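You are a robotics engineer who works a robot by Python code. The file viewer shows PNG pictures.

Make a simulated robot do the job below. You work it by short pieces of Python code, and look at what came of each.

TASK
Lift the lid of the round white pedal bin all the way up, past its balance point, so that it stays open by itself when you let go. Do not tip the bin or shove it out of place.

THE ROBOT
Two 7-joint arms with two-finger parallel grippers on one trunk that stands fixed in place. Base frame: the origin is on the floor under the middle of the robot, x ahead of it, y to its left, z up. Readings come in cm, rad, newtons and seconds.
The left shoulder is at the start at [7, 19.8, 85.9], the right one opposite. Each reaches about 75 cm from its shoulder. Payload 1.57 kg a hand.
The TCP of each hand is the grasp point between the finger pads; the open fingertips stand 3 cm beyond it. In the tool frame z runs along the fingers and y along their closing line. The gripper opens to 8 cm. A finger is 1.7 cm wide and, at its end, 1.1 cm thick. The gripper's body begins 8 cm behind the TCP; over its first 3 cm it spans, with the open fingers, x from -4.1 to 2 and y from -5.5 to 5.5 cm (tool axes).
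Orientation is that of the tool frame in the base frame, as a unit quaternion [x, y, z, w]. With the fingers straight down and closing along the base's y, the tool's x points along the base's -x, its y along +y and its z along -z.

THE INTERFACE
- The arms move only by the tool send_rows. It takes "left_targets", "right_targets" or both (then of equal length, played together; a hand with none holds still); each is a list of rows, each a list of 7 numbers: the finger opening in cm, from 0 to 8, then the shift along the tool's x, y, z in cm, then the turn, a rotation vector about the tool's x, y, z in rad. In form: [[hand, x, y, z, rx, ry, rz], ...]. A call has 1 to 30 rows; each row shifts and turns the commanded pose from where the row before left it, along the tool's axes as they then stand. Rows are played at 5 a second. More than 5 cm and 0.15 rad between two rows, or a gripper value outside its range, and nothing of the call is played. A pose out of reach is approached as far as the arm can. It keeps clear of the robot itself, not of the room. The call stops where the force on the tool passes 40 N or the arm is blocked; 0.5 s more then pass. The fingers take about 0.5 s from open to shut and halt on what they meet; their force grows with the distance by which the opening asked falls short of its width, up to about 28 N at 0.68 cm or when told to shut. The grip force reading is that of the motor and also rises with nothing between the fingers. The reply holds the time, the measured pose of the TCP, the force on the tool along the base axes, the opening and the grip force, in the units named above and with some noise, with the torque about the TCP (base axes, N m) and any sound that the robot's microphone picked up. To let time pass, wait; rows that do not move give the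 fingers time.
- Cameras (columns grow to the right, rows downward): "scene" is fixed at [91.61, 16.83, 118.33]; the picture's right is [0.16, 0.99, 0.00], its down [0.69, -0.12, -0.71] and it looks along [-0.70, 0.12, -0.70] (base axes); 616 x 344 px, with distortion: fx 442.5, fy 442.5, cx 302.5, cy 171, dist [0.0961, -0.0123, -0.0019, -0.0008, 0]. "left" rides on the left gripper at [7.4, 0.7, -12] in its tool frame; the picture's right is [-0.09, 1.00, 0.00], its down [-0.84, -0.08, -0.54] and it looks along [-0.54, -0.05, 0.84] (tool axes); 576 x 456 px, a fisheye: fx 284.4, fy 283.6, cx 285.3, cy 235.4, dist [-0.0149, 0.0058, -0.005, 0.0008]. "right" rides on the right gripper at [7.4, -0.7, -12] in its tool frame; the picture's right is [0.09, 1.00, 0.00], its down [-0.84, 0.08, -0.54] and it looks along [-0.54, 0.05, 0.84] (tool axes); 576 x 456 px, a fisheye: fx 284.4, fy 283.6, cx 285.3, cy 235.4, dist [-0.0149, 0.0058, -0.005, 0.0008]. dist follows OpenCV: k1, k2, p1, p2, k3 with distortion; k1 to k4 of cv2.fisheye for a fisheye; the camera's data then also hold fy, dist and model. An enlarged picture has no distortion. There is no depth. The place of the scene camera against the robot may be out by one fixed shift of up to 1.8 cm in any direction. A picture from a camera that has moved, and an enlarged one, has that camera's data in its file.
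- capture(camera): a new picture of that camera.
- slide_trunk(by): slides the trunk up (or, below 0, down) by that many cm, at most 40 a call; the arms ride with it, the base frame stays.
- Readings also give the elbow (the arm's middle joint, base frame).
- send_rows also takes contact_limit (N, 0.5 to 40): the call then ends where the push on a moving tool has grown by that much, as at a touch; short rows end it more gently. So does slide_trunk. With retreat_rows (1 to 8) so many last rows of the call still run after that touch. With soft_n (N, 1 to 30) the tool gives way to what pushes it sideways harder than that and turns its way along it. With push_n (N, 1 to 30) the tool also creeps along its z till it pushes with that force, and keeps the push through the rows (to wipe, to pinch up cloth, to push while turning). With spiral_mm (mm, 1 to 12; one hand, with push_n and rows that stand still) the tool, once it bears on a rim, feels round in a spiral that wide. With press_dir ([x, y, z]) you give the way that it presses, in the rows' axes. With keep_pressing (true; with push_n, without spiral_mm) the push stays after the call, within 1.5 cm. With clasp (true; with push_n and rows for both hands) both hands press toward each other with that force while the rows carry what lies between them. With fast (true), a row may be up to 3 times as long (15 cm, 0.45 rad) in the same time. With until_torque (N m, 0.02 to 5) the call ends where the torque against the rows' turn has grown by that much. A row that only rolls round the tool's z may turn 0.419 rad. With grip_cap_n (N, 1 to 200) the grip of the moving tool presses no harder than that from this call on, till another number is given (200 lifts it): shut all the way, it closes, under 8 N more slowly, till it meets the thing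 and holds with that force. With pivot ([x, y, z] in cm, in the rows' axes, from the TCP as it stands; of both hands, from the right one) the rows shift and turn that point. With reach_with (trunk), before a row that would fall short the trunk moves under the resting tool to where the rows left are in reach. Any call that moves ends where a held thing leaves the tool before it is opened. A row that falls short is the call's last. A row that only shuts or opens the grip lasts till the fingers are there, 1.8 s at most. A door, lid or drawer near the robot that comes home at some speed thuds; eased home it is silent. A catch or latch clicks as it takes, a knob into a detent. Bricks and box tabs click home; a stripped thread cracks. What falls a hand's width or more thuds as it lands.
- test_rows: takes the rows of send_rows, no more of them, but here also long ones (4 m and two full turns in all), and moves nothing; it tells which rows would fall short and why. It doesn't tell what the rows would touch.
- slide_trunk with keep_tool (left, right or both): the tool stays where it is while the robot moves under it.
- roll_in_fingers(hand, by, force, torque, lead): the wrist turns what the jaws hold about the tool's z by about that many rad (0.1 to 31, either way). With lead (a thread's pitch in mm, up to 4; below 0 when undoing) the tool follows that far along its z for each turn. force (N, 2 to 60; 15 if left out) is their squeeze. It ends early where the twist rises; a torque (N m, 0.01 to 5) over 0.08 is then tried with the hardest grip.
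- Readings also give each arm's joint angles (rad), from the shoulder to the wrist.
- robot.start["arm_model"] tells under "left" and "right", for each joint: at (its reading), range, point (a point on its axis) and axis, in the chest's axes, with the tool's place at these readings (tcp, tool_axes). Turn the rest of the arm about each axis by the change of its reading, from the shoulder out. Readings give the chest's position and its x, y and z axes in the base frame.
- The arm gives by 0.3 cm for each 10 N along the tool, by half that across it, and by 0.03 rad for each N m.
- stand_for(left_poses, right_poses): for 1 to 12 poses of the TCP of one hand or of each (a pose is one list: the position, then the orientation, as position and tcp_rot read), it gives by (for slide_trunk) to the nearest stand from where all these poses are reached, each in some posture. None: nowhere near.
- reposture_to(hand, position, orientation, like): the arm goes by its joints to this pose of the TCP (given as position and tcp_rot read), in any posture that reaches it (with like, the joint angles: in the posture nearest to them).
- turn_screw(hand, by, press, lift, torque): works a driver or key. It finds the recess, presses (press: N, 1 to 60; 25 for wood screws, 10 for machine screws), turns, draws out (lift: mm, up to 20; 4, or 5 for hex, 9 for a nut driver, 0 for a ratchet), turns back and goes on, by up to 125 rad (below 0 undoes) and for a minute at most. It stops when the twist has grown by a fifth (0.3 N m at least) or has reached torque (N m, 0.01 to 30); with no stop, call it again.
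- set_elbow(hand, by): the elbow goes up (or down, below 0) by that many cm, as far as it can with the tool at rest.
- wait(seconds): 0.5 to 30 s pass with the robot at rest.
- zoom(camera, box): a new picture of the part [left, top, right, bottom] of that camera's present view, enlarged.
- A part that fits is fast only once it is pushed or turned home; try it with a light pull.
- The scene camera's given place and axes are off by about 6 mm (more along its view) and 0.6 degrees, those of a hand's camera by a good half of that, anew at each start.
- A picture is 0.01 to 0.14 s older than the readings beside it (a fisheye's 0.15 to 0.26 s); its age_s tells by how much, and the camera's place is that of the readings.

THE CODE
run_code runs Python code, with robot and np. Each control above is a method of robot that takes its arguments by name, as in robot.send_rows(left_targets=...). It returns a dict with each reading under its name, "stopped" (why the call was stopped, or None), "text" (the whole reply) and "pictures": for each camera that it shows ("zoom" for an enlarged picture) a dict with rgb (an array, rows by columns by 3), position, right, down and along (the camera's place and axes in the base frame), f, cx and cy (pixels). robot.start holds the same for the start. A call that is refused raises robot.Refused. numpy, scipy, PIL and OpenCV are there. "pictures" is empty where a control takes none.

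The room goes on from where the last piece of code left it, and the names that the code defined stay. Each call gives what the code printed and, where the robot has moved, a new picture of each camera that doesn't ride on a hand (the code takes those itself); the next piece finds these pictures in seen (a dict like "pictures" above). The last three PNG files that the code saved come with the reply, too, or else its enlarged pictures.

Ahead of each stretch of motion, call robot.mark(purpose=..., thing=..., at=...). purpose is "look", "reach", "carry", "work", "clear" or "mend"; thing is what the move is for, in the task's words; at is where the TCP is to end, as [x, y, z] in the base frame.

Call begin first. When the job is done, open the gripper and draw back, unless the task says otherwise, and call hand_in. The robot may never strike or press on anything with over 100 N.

Request:
begin()

```text
The code runs in /workdir/runs/start0.
clock: 0.0
left_position: [27.05, 34.4, 83.41]
left_tcp_rot: [0.001, 1.0, -0.001, -0.001]
left_contact_force: [-0.1, 0.1, 0.2]
left_moment: [-0.01, -0.01, -0.02]
left_finger_gap: 8.02
left_gripper_force: 0.1
left_joint angles: [0.979, 1.974, -0.271, 2.314, 2.276, -1.918, 0.618]
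left_elbow: [0.87, 42.96, 93.22]
right_position: [39.12, 0.03, 76.54]
right_tcp_rot: [-0.001, 1.0, 0.0, 0.0]
right_contact_force: [0.3, 0.4, -0.1]
right_moment: [0.03, -0.01, 0.02]
right_finger_gap: 8.01
right_gripper_force: 0.0
right_joint angles: [1.766, 0.386, -1.433, 1.518, -1.396, 1.787, -1.977]
right_elbow: [30.5, -26.47, 91.28]
trunk travel left (down, up): [-43.2, 50.8]
chest position: [0.17, 0.12, 85.91]
chest axes: [[1.0, -0.0004, -0.0018], [0.0004, 1.0, -0.0011], [0.0018, 0.0011, 1.0]]
at 0 s; pictures: scene
```

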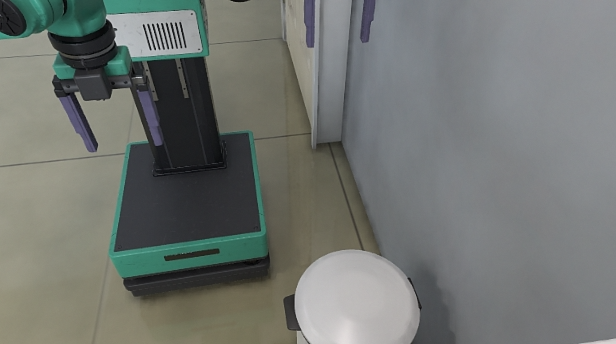

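```python
from PIL import Image
print(robot.start.keys())
print(robot.start['arm_model'])
P={}
for c in ['scene','left','right']:
    r=robot.capture(camera=c)
    p=r['pictures'][c]; P[c]=p
    print({k:v for k,v in p.items() if k!='rgb'})
    Image.fromarray(p['rgb']).resize((p['rgb'].shape[1]*2,p['rgb'].shape[0]*2),Image.LANCZOS).save(c+'.png')
```

```text
dict_keys(['stopped', 'text', 'clock', 'left_position', 'left_tcp_rot', 'left_contact_force', 'left_moment', 'left_finger_gap', 'left_gripper_force', 'left_joint angles', 'left_elbow', 'right_position', 'right_tcp_rot', 'right_contact_force', 'right_moment', 'right_finger_gap', 'right_gripper_force', 'right_joint angles', 'right_elbow', 'trunk travel left (down, up)', 'chest position', 'chest axes', 'pictures', 'arm_model'])
{'left': {'at': [0.97913, 1.97414, -0.27018, 2.31378, 2.27573, -1.91724, 0.61767], 'range': [[-1.15192, 2.96706], [-0.40143, 2.56563], [-2.56563, 2.56563], [0.03491, 2.51327], [-2.86234, 2.86234], [-2.00713, 2.00713], [-3.00197, 3.00197]], 'point': [[6.84, 13.26, 0.06], [6.84, 19.74, 0.06], [4.4, 26.63, 1.71], [0.75, 43.0, 7.39], [8.46, 40.1, 12.2], [26.63, 34.21, 18.83], [26.65, 34.21, 13.33]], 'axis': [[0.0, -1.0, -0.0011], [0.5562, -0.0009, 0.8311], [0.3262, -0.9195, -0.2193], [0.5882, 0.3791, -0.7144], [-0.7657, 0.5454, -0.3409], [-0.5795, -0.815, -0.0025], [-0.0026, -0.0012, 1.0]], 'slides': [False, False, False, False, False, False, False], 'tcp': [26.69, 34.23, -2.17], 'tool_axes': [[-1.0, 0.0005, -0.0026], [0.0005, 1.0, 0.0012], [0.0026, 0.0012, -1.0]]}, 'right': {'at': [1.76697, 0.38572, -1.43326, 1.51826, -1.39696, 1.78792, -1.97693], 'range': [[-1.15192, 2.96706], [-0.40143, 2.56563], [-2.56563, 2.56563], [0.03491, 2.51327], [-2.86234, 2.86234], [-2.00713, 2.00713], [-3.00197, 3.00197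]], 'point': [[6.84, -13.45, 0.03], [6.84, -19.93, 0.02], [13.65, -22.75, 1.38], [30.48, -26.78, 5.15], [36.47, -19.78, 7.61], [38.67, -0.12, 11.82], [38.69, -0.12, 6.32]], 'axis': [[0.0, -1.0, -0.0011], [0.1968, 0.0011, -0.9805], [0.9084, -0.3764, 0.1819], [-0.2454, -0.128, 0.9609], [0.3856, 0.8966, 0.2179], [-0.9185, 0.3954, -0.0019], [0.0028, 0.0015, -1.0]], 'slides': [False, False, False, False, False, False, False], 'tcp': [38.73, -0.09, -9.18], 'tool_axes': [[-1.0, 0.0004, -0.0028], [0.0004, 1.0, 0.0015], [0.0028, 0.0015, -1.0]]}}
{'position': array([ 91.61,  16.83, 118.33]), 'right': array([0.164 , 0.9865, 0.    ]), 'down': array([ 0.6945, -0.1155, -0.7102]), 'along': array([-0.7006,  0.1165, -0.704 ]), 'f': 442.5, 'cx': 302.5, 'cy': 171.0, 'fy': 442.5, 'dist': array([ 0.0961, -0.0123, -0.0019, -0.0008,  0.    ]), 'model': 'radial', 'age_s': 0.071}
{'position': array([19.68, 35.09, 95.69]), 'right': array([ 9.370e-02,  9.956e-01, -6.000e-04]), 'down': array([ 0.8374, -0.0784,  0.5409]), 'along': array([ 0.5384, -0.0512, -0.8411]), 'f': 284.4, 'cx': 285.3, 'cy': 235.4, 'fy': 283.6, 'dist': array([-0.0149,  0.0058, -0.005 ,  0.0008]), 'model': 'fisheye', 'age_s': 0.191}
{'position': array([31.7 , -0.56, 88.51]), 'right': array([-0.0918,  0.9957, -0.0015]), 'down': array([0.8375, 0.0781, 0.5409]), 'along': array([ 0.5388,  0.0484, -0.8411]), 'f': 284.4, 'cx': 285.3, 'cy': 235.4, 'fy': 283.6, 'dist': array([-0.0149,  0.0058, -0.005 ,  0.0008]), 'model': 'fisheye', 'age_s': 0.237}
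at 0 s; pictures: scene.png, left.png, right.png
```

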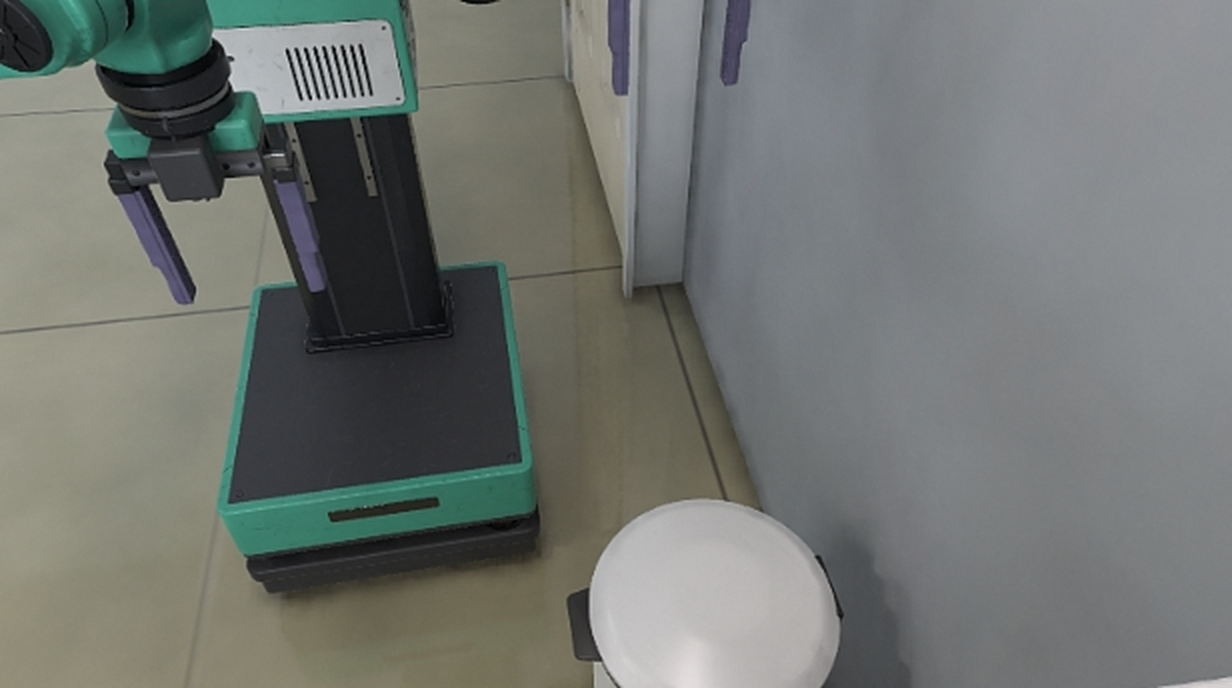

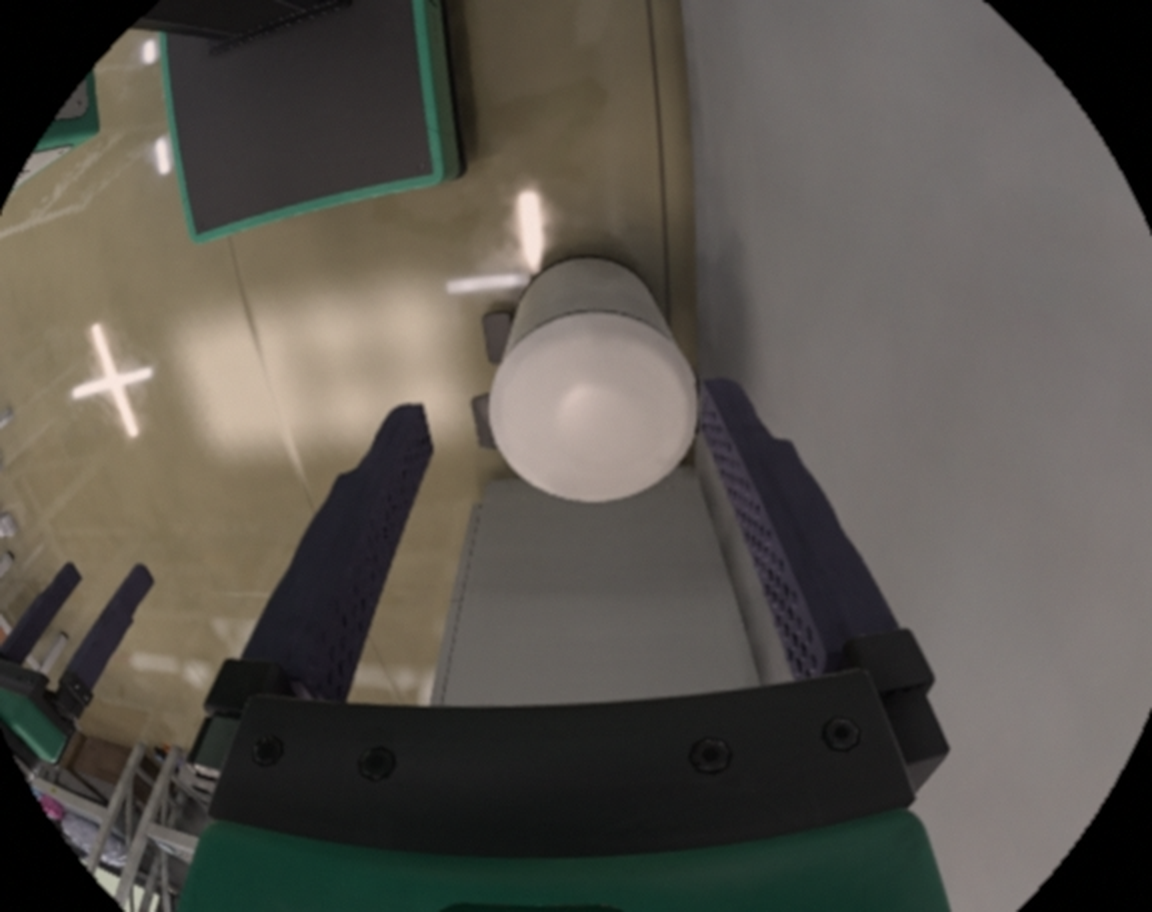

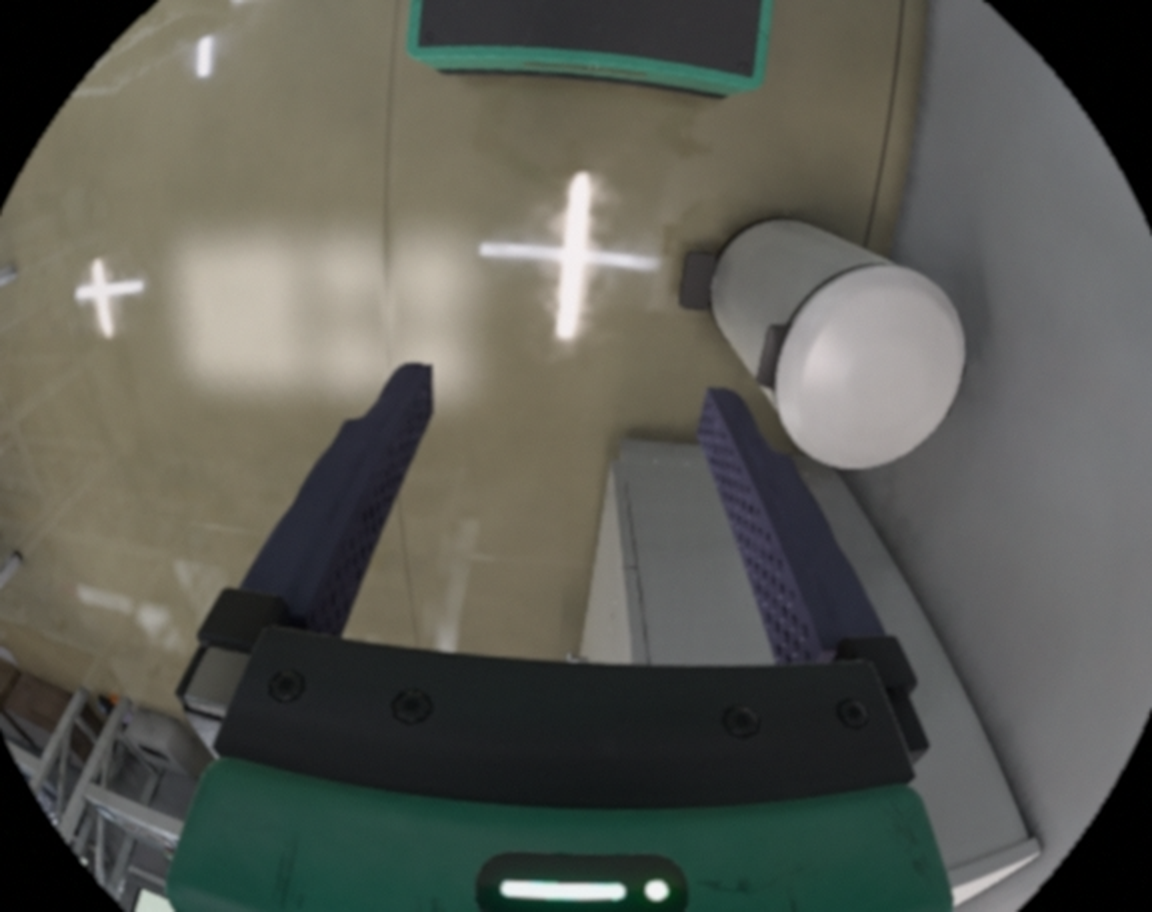

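```python
Z={}
for c,box in [('scene',[270,230,440,344]),('left',[225,115,365,265]),('right',[330,95,500,245])]:
    r=robot.zoom(camera=c,box=box)
    p=r['pictures']['zoom']; Z[c]=p
    print(c,p['rgb'].shape,{k:v for k,v in p.items() if k!='rgb'})
    Image.fromarray(p['rgb']).save('z'+c+'.png')
```

```text
scene (346, 616, 3) {'position': array([ 91.61,  16.83, 118.33]), 'right': array([0.164 , 0.9865, 0.    ]), 'down': array([ 0.6945, -0.1155, -0.7102]), 'along': array([-0.7006,  0.1165, -0.704 ]), 'f': 1364.4, 'cx': 147.9, 'cy': -180.6, 'age_s': 0.071}
left (576, 576, 3) {'position': array([19.68, 35.09, 95.69]), 'right': array([ 9.370e-02,  9.956e-01, -6.000e-04]), 'down': array([ 0.8374, -0.0784,  0.5409]), 'along': array([ 0.5384, -0.0512, -0.8411]), 'f': 1001.9, 'cx': 248.7, 'cy': 467.9, 'age_s': 0.191}
right (576, 576, 3) {'position': array([31.7 , -0.56, 88.51]), 'right': array([-0.0918,  0.9957, -0.0015]), 'down': array([0.8375, 0.0781, 0.5409]), 'along': array([ 0.5388,  0.0484, -0.8411]), 'f': 623.7, 'cx': -99.1, 'cy': 495.8, 'age_s': 0.237}
at 0 s; pictures: zscene.png, zleft.png, zright.png
```

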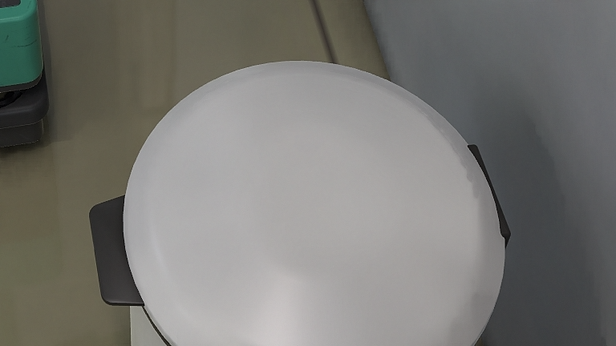

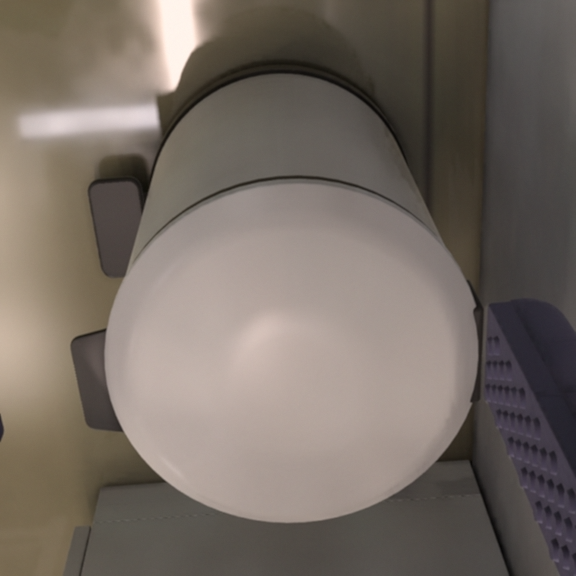

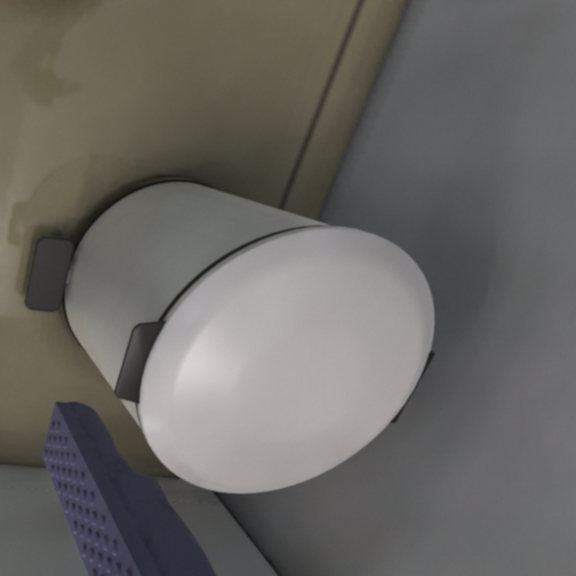

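```python
Z2={}
for c,box in [('scene',[262,283,350,340]),('left',[222,180,282,240]),('right',[362,148,422,208])]:
    r=robot.zoom(camera=c,box=box)
    p=r['pictures']['zoom']; Z2[c]=p
    print(c,p['rgb'].shape,{k:v for k,v in p.items() if k in('f','cx','cy')})
    Image.fromarray(p['rgb']).resize((p['rgb'].shape[1]*2,p['rgb'].shape[0]*2),Image.LANCZOS).save('z'+c+'.png')
```

```text
scene (346, 616, 3) {'f': 2754.3, 'cx': 286.1, 'cy': -693.6}
left (576, 576, 3) {'f': 2148.8, 'cx': 547.0, 'cy': 486.4}
right (576, 576, 3) {'f': 2148.8, 'cx': -595.1, 'cy': 769.0}
at 0 s; pictures: zscene.png, zleft.png, zright.png
```

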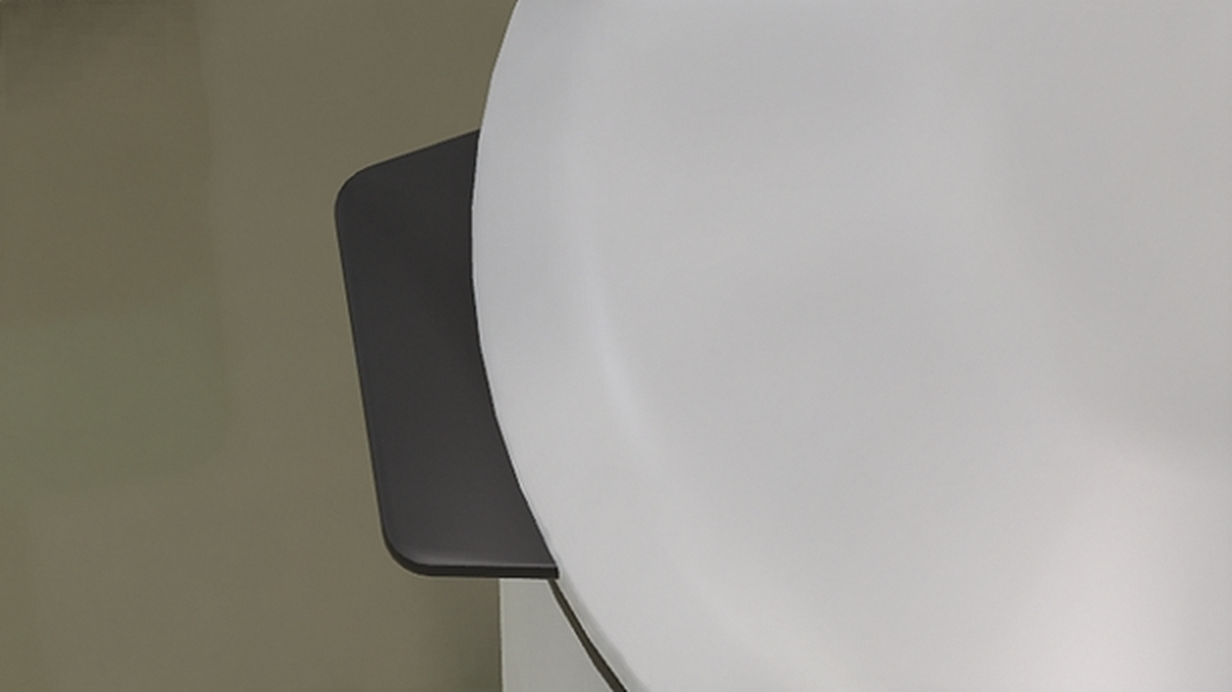

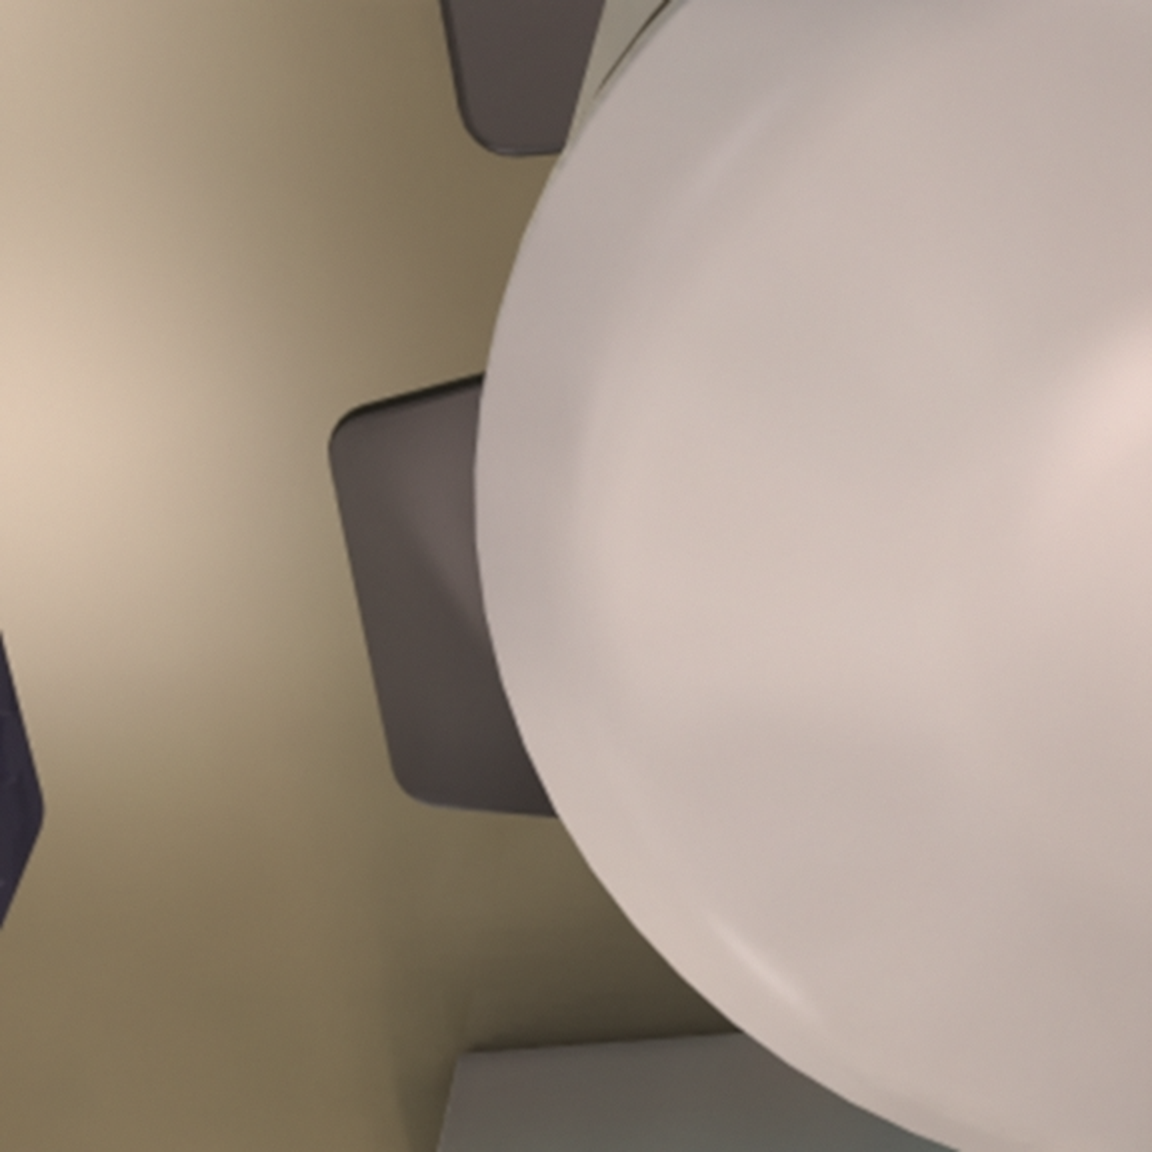

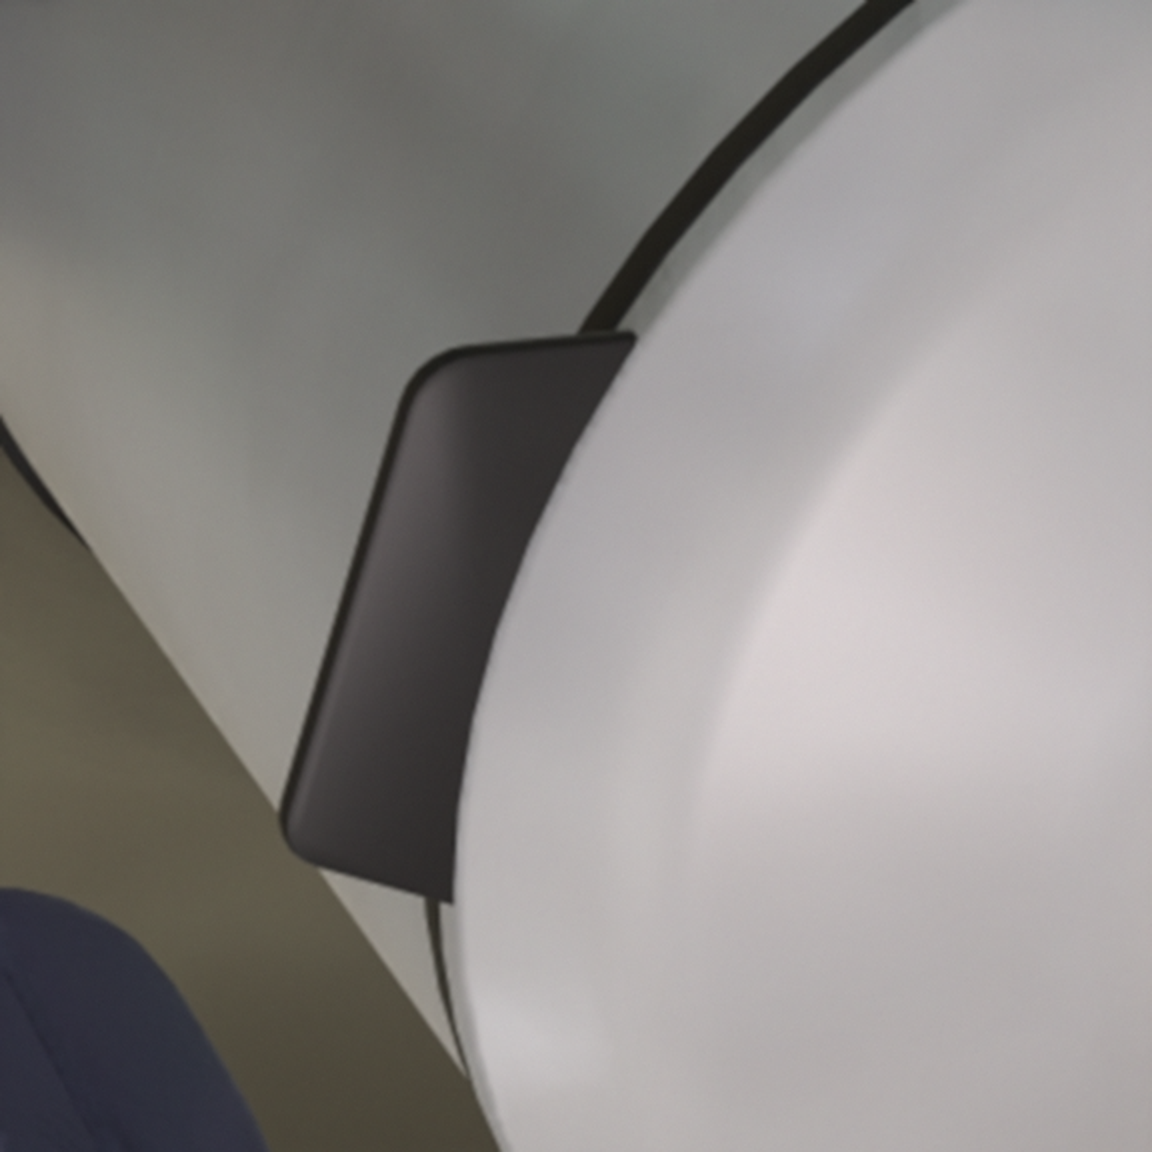

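```python
import cv2
np.set_printoptions(precision=2,suppress=True)
def ray(p,u,v):
    if p.get('model')=='fisheye':
        K=np.array([[p['f'],0,p['cx']],[0,p['fy'],p['cy']],[0,0,1.]])
        x,y=cv2.fisheye.undistortPoints(np.array([[[u,v]]],float),K,np.array(p['dist'],float)).ravel()
    elif p.get('model')=='radial':
        K=np.array([[p['f'],0,p['cx']],[0,p['fy'],p['cy']],[0,0,1.]])
        x,y=cv2.undistortPoints(np.array([[[u,v]]],float),K,np.array(p['dist'],float)).ravel()
    else:
        x,y=(u-p['cx'])/p['f'],(v-p['cy'])/p['f']
    d=p['along']+x*p['right']+y*p['down']
    return np.array(p['position'],float),d/np.linalg.norm(d)
def tri(rs):
    A=np.zeros((3,3));b=np.zeros(3)
    for o,d in rs:
        M=np.eye(3)-np.outer(d,d);A+=M;b+=M@o
    X=np.linalg.solve(A,b)
    return X,[round(float(np.linalg.norm(np.cross(X-o,d))),2) for o,d in rs]
def onz(p,u,v,z):
    o,d=ray(p,u,v);return o+d*(z-o[2])/d[2]
def proj(p,X):
    X=np.atleast_2d(X)-p['position']
    c=np.stack([X@p['right'],X@p['down'],X@p['along']],1)
    if p.get('model')=='fisheye':
        K=np.array([[p['f'],0,p['cx']],[0,p['fy'],p['cy']],[0,0,1.]])
        return cv2.fisheye.projectPoints(c[None].astype(float),np.zeros(3),np.zeros(3),K,np.array(p['dist'],float))[0][0]
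    if p.get('model')=='radial':
        K=np.array([[p['f'],0,p['cx']],[0,p['fy'],p['cy']],[0,0,1.]])
        return cv2.projectPoints(c.astype(float),np.zeros(3),np.zeros(3),K,np.array(p['dist'],float))[0][:,0]
    return np.stack([p['cx']+p['f']*c[:,0]/c[:,2],p['cy']+p['f']*c[:,1]/c[:,2]],1)
pts={'root_near':dict(scene=(480,129),left=(483,381),right=(636,342)),
'root_far':dict(scene=(557,566),left=(558,817),right=(453,903)),
'out_near':dict(scene=(332,180),left=(323,424),right=(424,360)),
'out_far':dict(scene=(388,564),left=(400,801),right=(280,856))}
for k,v in pts.items():
    rs={c:ray(Z2[c],v[c][0]/2,v[c][1]/2) for c in v}
    print(k,tri(list(rs.values())),'LR',tri([rs['left'],rs['right']]))
pts={'h_near':dict(scene=(475,145),left=(480,306),right=(434,353)),
'h_far':dict(scene=(510,236),left=(479,401),right=(396,421))}
for k,v in pts.items():
    rs={c:ray(Z[c],*v[c]) for c in v}
    print(k,tri(list(rs.values())),'SR',tri([rs['scene'],rs['right']]))
print('wall',onz(Z['left'],488,10,0),onz(Z['left'],483,250,0),onz(Z['right'],410,2,0),onz(Z['right'],322,215,0),onz(P['scene'],342,143,0),onz(P['scene'],380,250,0))
print('cab',onz(Z['left'],100,486,0),onz(Z['left'],470,461,0),onz(P['right'],312,220,0))
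print('pedal',tri([ray(Z['left'],88,180),ray(Z['right'],37,237)]))
```

```text
root_near (array([45.62, 23.08, 37.12]), [0.24, 0.46, 0.32]) LR (array([46.01, 23.23, 36.26]), [0.26, 0.26])
root_far (array([53.12, 23.07, 37.08]), [0.16, 0.43, 0.34]) LR (array([53.5 , 23.17, 36.43]), [0.31, 0.31])
out_near (array([46.1 , 20.58, 37.09]), [0.23, 0.46, 0.3]) LR (array([46.46, 20.7 , 36.29]), [0.27, 0.27])
out_far (array([52.65, 20.58, 37.07]), [0.2, 0.43, 0.27]) LR (array([53.03, 20.71, 36.41]), [0.28, 0.28])
h_near (array([46.02, 46.81, 37.37]), [0.33, 0.4, 0.52]) SR (array([45.85, 46.72, 37.18]), [0.37, 0.37])
h_far (array([52.68, 46.93, 37.31]), [0.21, 0.54, 0.54]) SR (array([52.43, 46.93, 36.9 ]), [0.25, 0.25])
wall [35.33 54.64  0.  ] [57.42 54.92  0.  ] [17.82 55.12  0.  ] [39.83 55.33  0.  ] [-39.42  54.85  -0.  ] [13.43 55.02  0.  ]
cab [81.8  12.02  0.  ] [82.34 54.26  0.  ] [80.95 13.47  0.  ]
pedal (array([45.34, 17.84,  4.68]), [0.17, 0.17])
at 0 s; pictures: none, as the robot has not moved
```

```python
from scipy.optimize import least_squares
rim={'scene':[(124,215),(140,152),(200,88),(290,61),(380,78),(450,126),(495,200),(503,270),(478,340),(145,305)],
'left':[(105,350),(130,270),(200,207),(295,182),(400,210),(460,280),(478,350),(450,447),(380,503),(290,522),(200,503),(135,450)],
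'right':[(140,390),(166,320),(230,255),(330,226),(410,258),(435,320),(410,395),(340,463),(245,493),(170,470)]}
for z in (36.3,37,37.7):
  for c in rim:
    X=np.array([onz(Z[c],u,v,z) for u,v in rim[c]])
    s=least_squares(lambda q:np.hypot(X[:,0]-q[0],X[:,1]-q[1])-q[2],[50,35,12])
    print(z,c,s.x,np.abs(s.fun).max().round(2))
Z3={}
for c,box in [('scene',[370,265,460,320]),('left',[322,175,372,225]),('right',[450,160,500,210])]:
    r=robot.zoom(camera=c,box=box)
    p=r['pictures']['zoom']; Z3[c]=p
    Image.fromarray(p['rgb']).resize((p['rgb'].shape[1]*2,p['rgb'].shape[0]*2),Image.LANCZOS).save('z'+c+'.png')
```

```text
36.3 scene [48.66 34.95 12.47] 0.09
36.3 left [50.32 35.03 12.44] 0.22
36.3 right [49.42 34.74 12.33] 0.22
37 scene [49.03 34.8  12.36] 0.09
37 left [49.96 35.03 12.3 ] 0.21
37 right [49.18 34.27 12.16] 0.22
37.7 scene [49.39 34.64 12.26] 0.09
37.7 left [49.6  35.03 12.15] 0.21
37.7 right [48.94 33.8  12.  ] 0.21
at 0 s; pictures: zscene.png, zleft.png, zright.png
```

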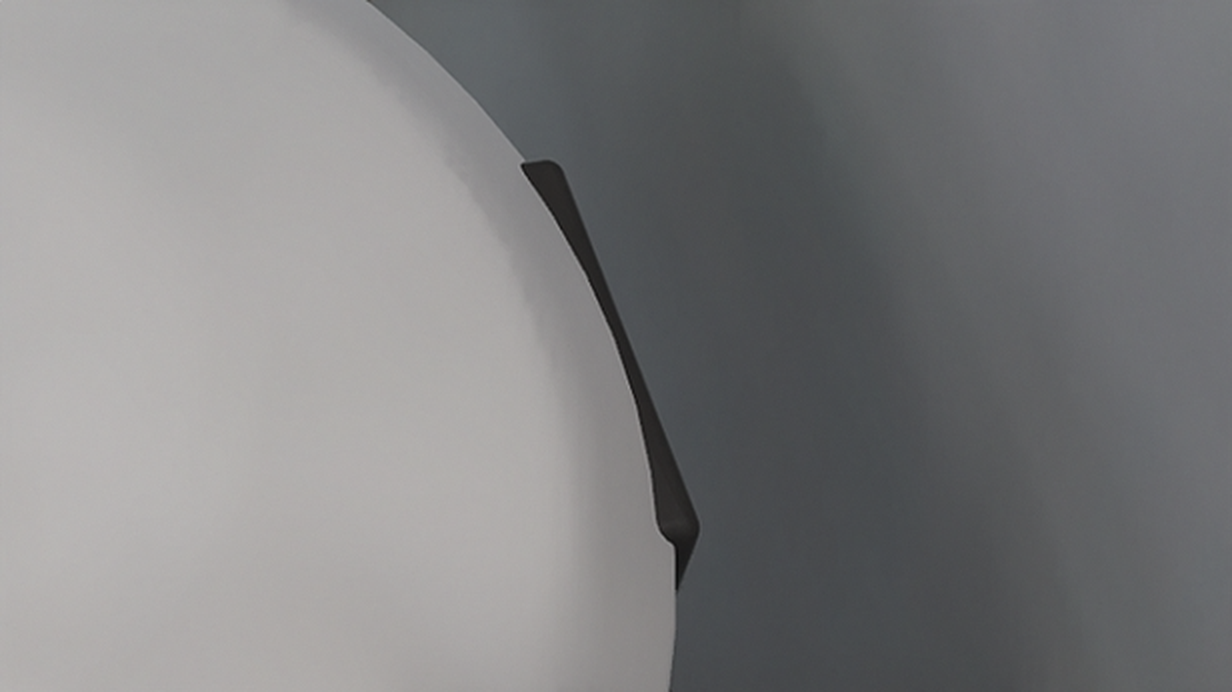

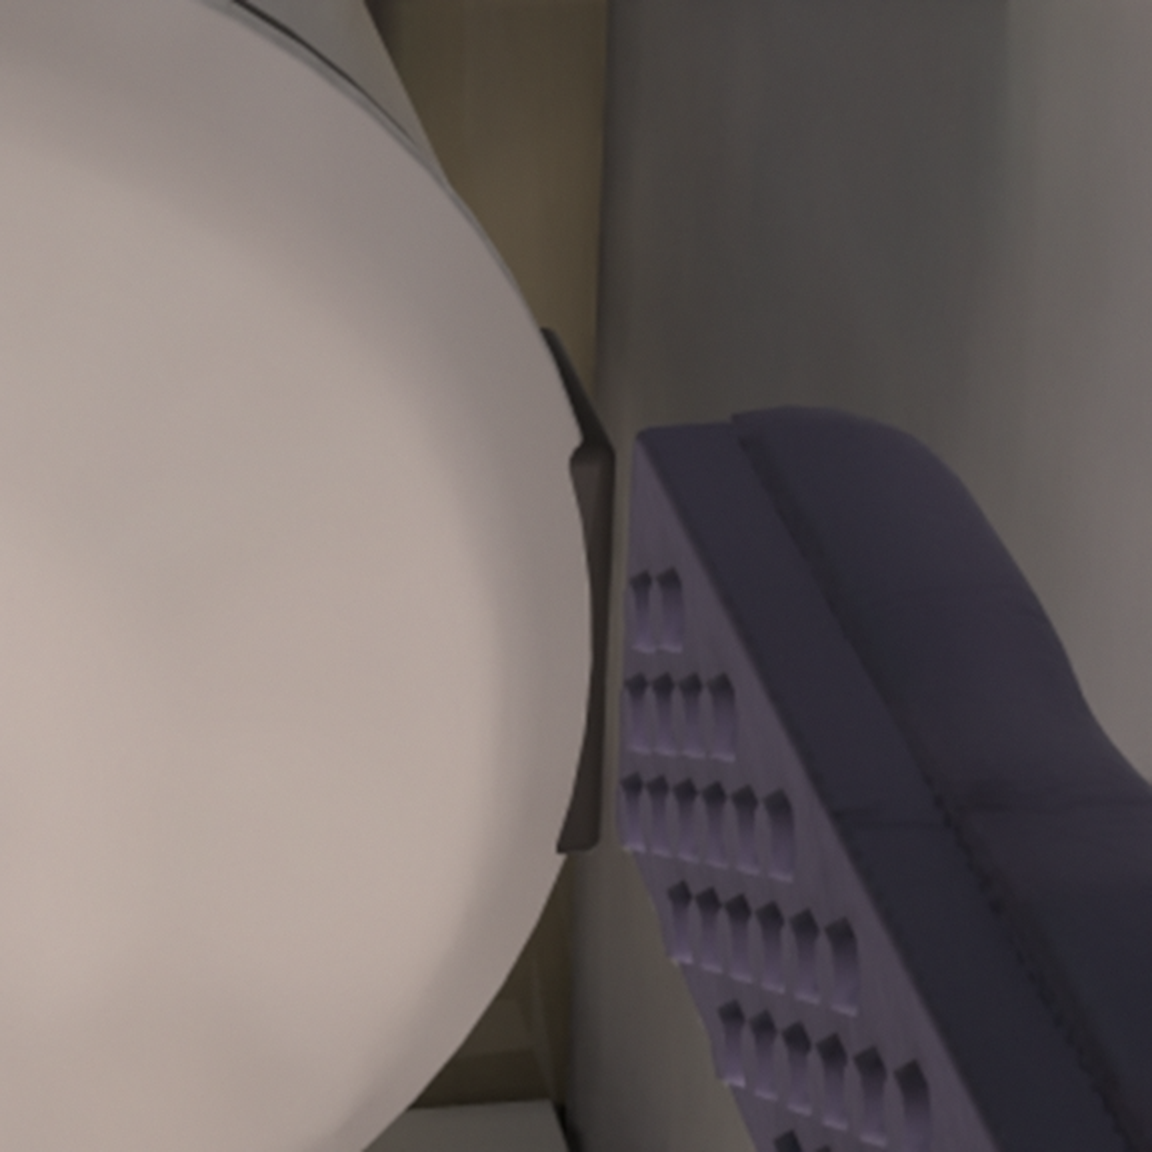

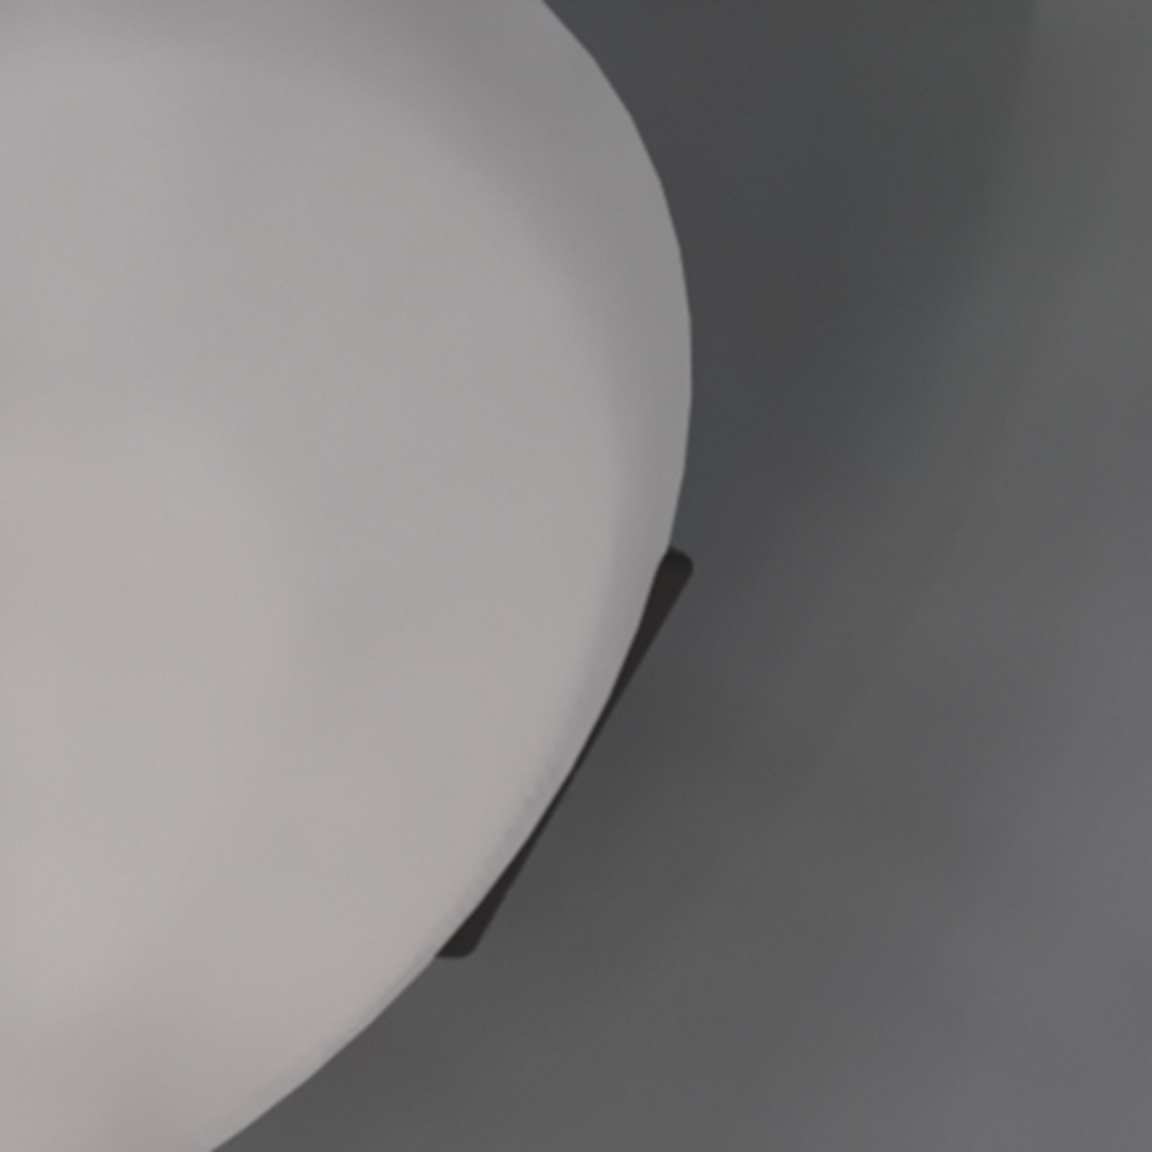

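```python
from scipy.spatial.transform import Rotation as Rot, Slerp
def unit(v): v=np.array(v,float); return v/np.linalg.norm(v)
H=np.array([0,46.7,36.6]); G0=np.array([47.1,21.1,36.8]); tdir=unit([0.83,0.43,-0.35]); DG=2.1
def lidpt(X,th): return H+Rot.from_rotvec([-np.radians(th),0,0]).apply(np.array(X)-H)
def pose(th,sgn,back=0):
    n=np.array([0,np.sin(np.radians(th)),np.cos(np.radians(th))])
    c=unit(n-(n@tdir)*tdir)*sgn
    R=Rot.from_matrix(np.stack([np.cross(c,tdir),c,tdir],1))
    return lidpt(G0,th)-(DG+back)*tdir,R
def mkrows(p0,R0,seq):
    rows=[]
    for p,R,g in seq:
        rows.append([float(g)]+list(map(float,R0.inv().apply(p-p0)))+list(map(float,(R0.inv()*R).as_rotvec())))
        p0,R0=p,R
    return rows
def ease(n,a=0.25):
    s=(np.arange(n)+.5)/n; v=np.minimum(1,np.minimum(s,1-s)/a+0.1); return np.cumsum(v)/v.sum()
def line(p0,R0,g0,p1,R1,g1,n,a=0.25):
    sl=Slerp([0,1],Rot.concatenate([R0,R1]))
    return [(p0+(p1-p0)*s,sl(min(s,1)),g0+(g1-g0)*s) for s in ease(n,a)]
p0=np.array(robot.start['left_position']);R0=Rot.from_quat(robot.start['left_tcp_rot'])
for sgn in (1,-1):
    p1,R1=pose(0,sgn,6)
    print(sgn,p1,R1.as_matrix().T,(R0.inv()*R1).magnitude())
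    seq=line(p0,R0,8,p1,R1,3,16)+[(*pose(th,sgn),2) for th in (0,10,20,30,40,50,60,70,80,90,100)]+[(*pose(95,sgn,10),8)]
    r=robot.test_rows(left_targets=mkrows(p0,R0,seq)); print(r)
print('base corner',tri([ray(P['scene'],264,232),ray(P['left'],221,90),ray(P['right'],381,41)]))
```

```text
1 [40.36 17.61 39.64] [[-0.46  0.89 -0.  ]
 [ 0.31  0.16  0.94]
 [ 0.83  0.43 -0.35]] 1.585821890664711
{'stopped': None, 'text': 'left hand would fall short: row 4, 5, 6, 7, 8, 9, 10, 11, 12, 13, 14, 15, 16, 17, 18, 19, 20, 21, 22, 23, 24, 25, 26, 27, 28 (row 4: joint 2, 4 at its end (1 is at the shoulder); short by 3.6 cm and 0.122 rad; another posture of the arm reaches the last pose; with reach_with the robot looks for a place from which the rows are in reach)', 'left hand would fall short': 'row 4, 5, 6, 7, 8, 9, 10, 11, 12, 13, 14, 15, 16, 17, 18, 19, 20, 21, 22, 23, 24, 25, 26, 27, 28 (row 4: joint 2, 4 at its end (1 is at the shoulder); short by 3.6 cm and 0.122 rad; another posture of the arm reaches the last pose; with reach_with the robot looks for a place from which the rows are in reach)', 'pictures': {}}
-1 [40.36 17.61 39.64] [[ 0.46 -0.89  0.  ]
 [-0.31 -0.16 -0.94]
 [ 0.83  0.43 -0.35]] 2.2612053294132837
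{'stopped': None, 'text': 'left hand would fall short: row 4, 5, 6, 7, 8, 9, 10, 11, 12, 13, 14, 15, 16, 17, 18, 19, 20, 21, 22, 23, 24, 25, 26, 27, 28 (row 4: joint 2, 4 at its end (1 is at the shoulder); short by 2.0 cm and 0.087 rad; another posture of the arm reaches the last pose; with reach_with the robot looks for a place from which the rows are in reach)', 'left hand would fall short': 'row 4, 5, 6, 7, 8, 9, 10, 11, 12, 13, 14, 15, 16, 17, 18, 19, 20, 21, 22, 23, 24, 25, 26, 27, 28 (row 4: joint 2, 4 at its end (1 is at the shoulder); short by 2.0 cm and 0.087 rad; another posture of the arm reaches the last pose; with reach_with the robot looks for a place from which the rows are in reach)', 'pictures': {}}
base corner (array([21.1 , 18.89, 26.56]), [0.46, 0.78, 0.36])
at 0 s; pictures: scene
```

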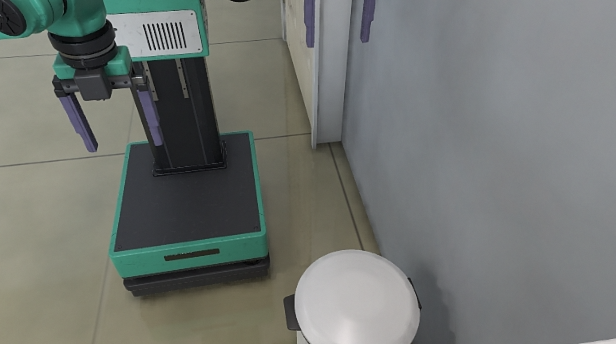

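```python
M=robot.start['arm_model']['left']
q0=np.array(M['at']);rng=np.array(M['range'])
CP=np.array(robot.start['chest position']);CA=np.array(robot.start['chest axes']).T
def fk(q,dz=0,full=False):
    R=np.eye(3);t=np.zeros(3);pts=[]
    for i in range(7):
        a=unit(M['axis'][i]);p=np.array(M['point'][i])
        pts.append(CP+[0,0,dz]+CA@(R@p+t))
        Ri=Rot.from_rotvec(a*(q[i]-q0[i])).as_matrix()
        t=t+R@(p-Ri@p);R=R@Ri
    X=CP+[0,0,dz]+CA@(R@np.array(M['tcp'])+t);RR=Rot.from_matrix(CA@R@np.array(M['tool_axes']).T)
    return (X,RR,np.array(pts)) if full else (X,RR)
print(fk(q0)[0],fk(q0)[1].as_quat())
def ik(p,R,qi,dz=0,w=0.02):
    def f(q):
        X,RR=fk(q,dz);return np.r_[X-p,30*(R.inv()*RR).as_rotvec(),w*(q-qi)]
    s=least_squares(f,np.clip(qi,rng[:,0]+.051,rng[:,1]-.051),bounds=(rng[:,0]+.05,rng[:,1]-.05));return s.x,np.linalg.norm(s.fun[:6])
p1,R1=pose(0,1,6)
def approach(n=18,bulge=np.array([5.,0,0]),pw=1.5):
    sl=Slerp([0,1],Rot.concatenate([R0,R1]))
    return [(p0+(p1-p0)*s+bulge*4*s*(1-s),sl(min(s,1)**pw),8+(3-8)*s) for s in ease(n)]
for bulge,pw in [([5,0,0],1.0),([8,0,0],1.0),([3,0,0],1.6),([6,0,0],1.4)]:
    seq=approach(18,np.array(bulge,float),pw)+[(*pose(th,1),2) for th in (0,10,20,30,40,50,60,70,80,90,100)]+[(*pose(95,1,8),8)]
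    r=robot.test_rows(left_targets=mkrows(p0,R0,seq)); print(bulge,pw,r['text'])
q=q0
for p,R,g in seq:
    q,e=ik(p,R,q);pts=fk(q,full=True)[2];print(p,q,round(e,2),'el',pts[3],'wr',pts[5])
```

```text
[26.87 34.34 83.65] [0. 1. 0. 0.]
[5, 0, 0] 1.0 left hand would fall short: row 5, 6, 7, 8, 9, 10, 11, 12, 13, 14, 15, 16, 17, 18, 19, 20, 21, 22, 23, 24, 25, 26, 27, 28, 29, 30 (row 5: joint 2, 4 at its end (1 is at the shoulder); short by 3.0 cm and 0.087 rad; another posture of the arm reaches the last pose; with reach_with the robot looks for a place from which the rows are in reach)
[8, 0, 0] 1.0 left hand would fall short: row 6, 7, 8, 9, 10, 11, 12, 13, 14, 15, 16, 17, 18, 19, 20, 21, 22, 23, 24, 25, 26, 27, 28 (row 6: joint 2, 4 at its end (1 is at the shoulder); short by 2.8 cm and 0.087 rad; another posture of the arm reaches the last pose; with reach_with the robot looks for a place from which the rows are in reach)
[3, 0, 0] 1.6 left hand would fall short: row 6, 7, 8, 9, 10, 11, 12, 13, 14, 15, 16, 17, 18, 19, 20, 21, 22, 23, 24, 25, 26, 27, 28, 29 (row 6: joint 2, 4 at its end (1 is at the shoulder); short by 2.1 cm and 0.052 rad; another posture of the arm reaches the last pose; with reach_with the robot looks for a place from which the rows are in reach)
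[6, 0, 0] 1.4 left hand would fall short: row 7, 8, 9, 12, 13, 14, 15, 16, 17, 18, 19, 20, 21, 22, 23, 24 (row 7: joint 2, 4 at its end (1 is at the shoulder); short by 1.2 cm and 0.035 rad; another posture of the arm reaches the last pose; with reach_with the robot looks for a place from which the rows are in reach)
[27.59 34.15 82.77] [ 0.96  1.95 -0.28  2.32  2.24 -1.89  0.62] 0.0 el [ 1.51 43.32 93.09] wr [ 27.59  34.14 103.77]
[28.68 33.65 81.45] [ 0.92  1.92 -0.29  2.35  2.19 -1.86  0.64] 0.0 el [ 2.42 43.61 92.77] wr [ 28.53  33.4  102.44]
[30.23 32.88 79.45] [ 0.87  1.86 -0.31  2.39  2.09 -1.81  0.67] 0.0 el [ 3.88 44.02 92.1 ] wr [ 29.78  32.15 100.43]
[32.16 31.85 76.77] [ 0.79  1.77 -0.32  2.44  1.94 -1.78  0.72] 0.0 el [ 6.   44.52 90.69] wr [31.15 30.31 97.69]
[34.13 30.68 73.72] [ 0.24  2.31 -0.04  2.46  2.08 -1.19  0.59] 0.0 el [  5.79  38.31 102.96] wr [32.34 28.08 94.48]
[35.88 29.51 70.67] [ 0.01  2.52  0.02  2.46  2.04 -0.93  0.63] 0.62 el [  9.62  34.44 106.25] wr [33.86 25.95 91.33]
[37.39 28.34 67.62] [-0.19  2.52  0.09  2.46  1.79 -0.88  0.8 ] 1.27 el [ 13.56  34.29 105.45] wr [35.08 23.63 87.9 ]
[38.66 27.17 64.57] [-1.1   1.85  0.93  2.46  1.17 -1.54  0.88] 1.22 el [15.77 43.28 88.5 ] wr [35.07 21.14 84.  ]
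[39.71 26.01 61.53] [-1.1   1.98  0.73  2.46  0.97 -1.45  1.  ] 0.71 el [18.25 42.09 89.32] wr [34.1  18.79 80.06]
[40.52 24.84 58.48] [-1.1   2.15  0.55  2.45  0.78 -1.38  1.16] 0.0 el [21.37 39.97 90.55] wr [32.64 16.69 76.15]
[41.1  23.67 55.43] [-1.1   2.45  0.37  2.38  0.68 -1.28  1.39] 0.0 el [25.94 34.99 92.62] wr [31.66 14.7  71.91]
[41.44 22.5  52.38] [-1.1   2.52  0.26  2.37  0.53 -1.25  1.45] 3.1 el [26.66 33.92 92.88] wr [30.27 15.43 70.18]
[41.55 21.33 49.33] [-1.1   2.52  0.17  2.37  0.37 -1.24  1.44] 6.91 el [26.56 34.11 92.77] wr [28.99 16.63 69.24]
[41.43 20.16 46.28] [-1.1   2.52  0.09  2.37  0.23 -1.24  1.42] 10.8 el [26.46 34.28 92.69] wr [27.84 17.77 68.48]
[41.14 19.13 43.6 ] [-1.1   2.52  0.03  2.36  0.1  -1.24  1.39] 14.25 el [26.38 34.41 92.64] wr [26.89 18.73 67.93]
[40.8  18.36 41.61] [-1.1   2.52 -0.01  2.35  0.02 -1.24  1.36] 16.84 el [26.32 34.51 92.61] wr [26.21 19.43 67.57]
[40.52 17.86 40.28] [-1.1   2.52 -0.04  2.35 -0.04 -1.24  1.34] 18.56 el [26.28 34.57 92.59] wr [25.78 19.9  67.35]
[40.36 17.61 39.64] [-1.1   2.52 -0.05  2.35 -0.07 -1.24  1.33] 19.39 el [26.26 34.59 92.58] wr [25.57 20.12 67.26]
[45.35 20.2  37.54] [-1.1   2.52 -0.05  2.21 -0.07 -1.12  1.34] 20.09 el [26.26 34.59 92.58] wr [28.69 21.98 66.38]
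[45.35 20.62 41.98] [-1.1   2.52 -0.02  2.24 -0.05 -1.19  1.47] 16.5 el [26.31 34.53 92.6 ] wr [28.5  21.01 66.82]
[45.35 21.81 46.28] [-1.1   2.52  0.    2.26 -0.02 -1.27  1.61] 12.8 el [26.34 34.49 92.61] wr [28.31 20.35 67.13]
[45.35 23.73 50.31] [-1.1   2.52  0.01  2.28 -0.01 -1.35  1.75] 9.07 el [26.34 34.47 92.62] wr [28.15 20.11 67.25]
[45.35 26.31 53.94] [-1.1   2.52 -0.01  2.27 -0.01 -1.41  1.9 ] 5.4 el [26.32 34.51 92.61] wr [28.02 20.42 67.07]
[45.35 29.49 57.08] [-1.1   2.52 -0.05  2.25 -0.03 -1.46  2.08] 1.92 el [26.26 34.59 92.58] wr [27.93 21.49 66.54]
[45.35 33.17 59.61] [-1.03  2.41 -0.13  2.24 -0.13 -1.43  2.19] 0.0 el [24.25 36.74 93.  ] wr [27.89 24.12 66.98]
[45.35 37.23 61.46] [-0.83  2.32 -0.31  2.22 -0.25 -1.29  2.33] 0.0 el [20.91 38.73 95.02] wr [27.89 28.18 68.83]
[45.35 41.55 62.58] [-0.66  2.26 -0.49  2.16 -0.37 -1.14  2.52] 0.0 el [18.11 39.92 96.24] wr [27.89 32.5  69.95]
[45.35 46.   62.94] [-0.54  2.2  -0.62  2.04 -0.49 -1.    2.75] 0.0 el [15.88 40.95 96.35] wr [27.89 36.95 70.31]
[45.35 50.44 62.51] [-0.41  2.07 -0.71  1.88 -0.63 -0.85  2.95] 0.0 el [13.11 42.62 94.68] wr [27.89 41.39 69.88]
[38.7  44.78 65.63] [-0.28  2.33 -0.97  2.29 -0.64 -1.1   2.92] 0.0 el [ 12.83  39.61 100.36] wr [21.24 35.73 73.  ]
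at 0 s; pictures: scene
```

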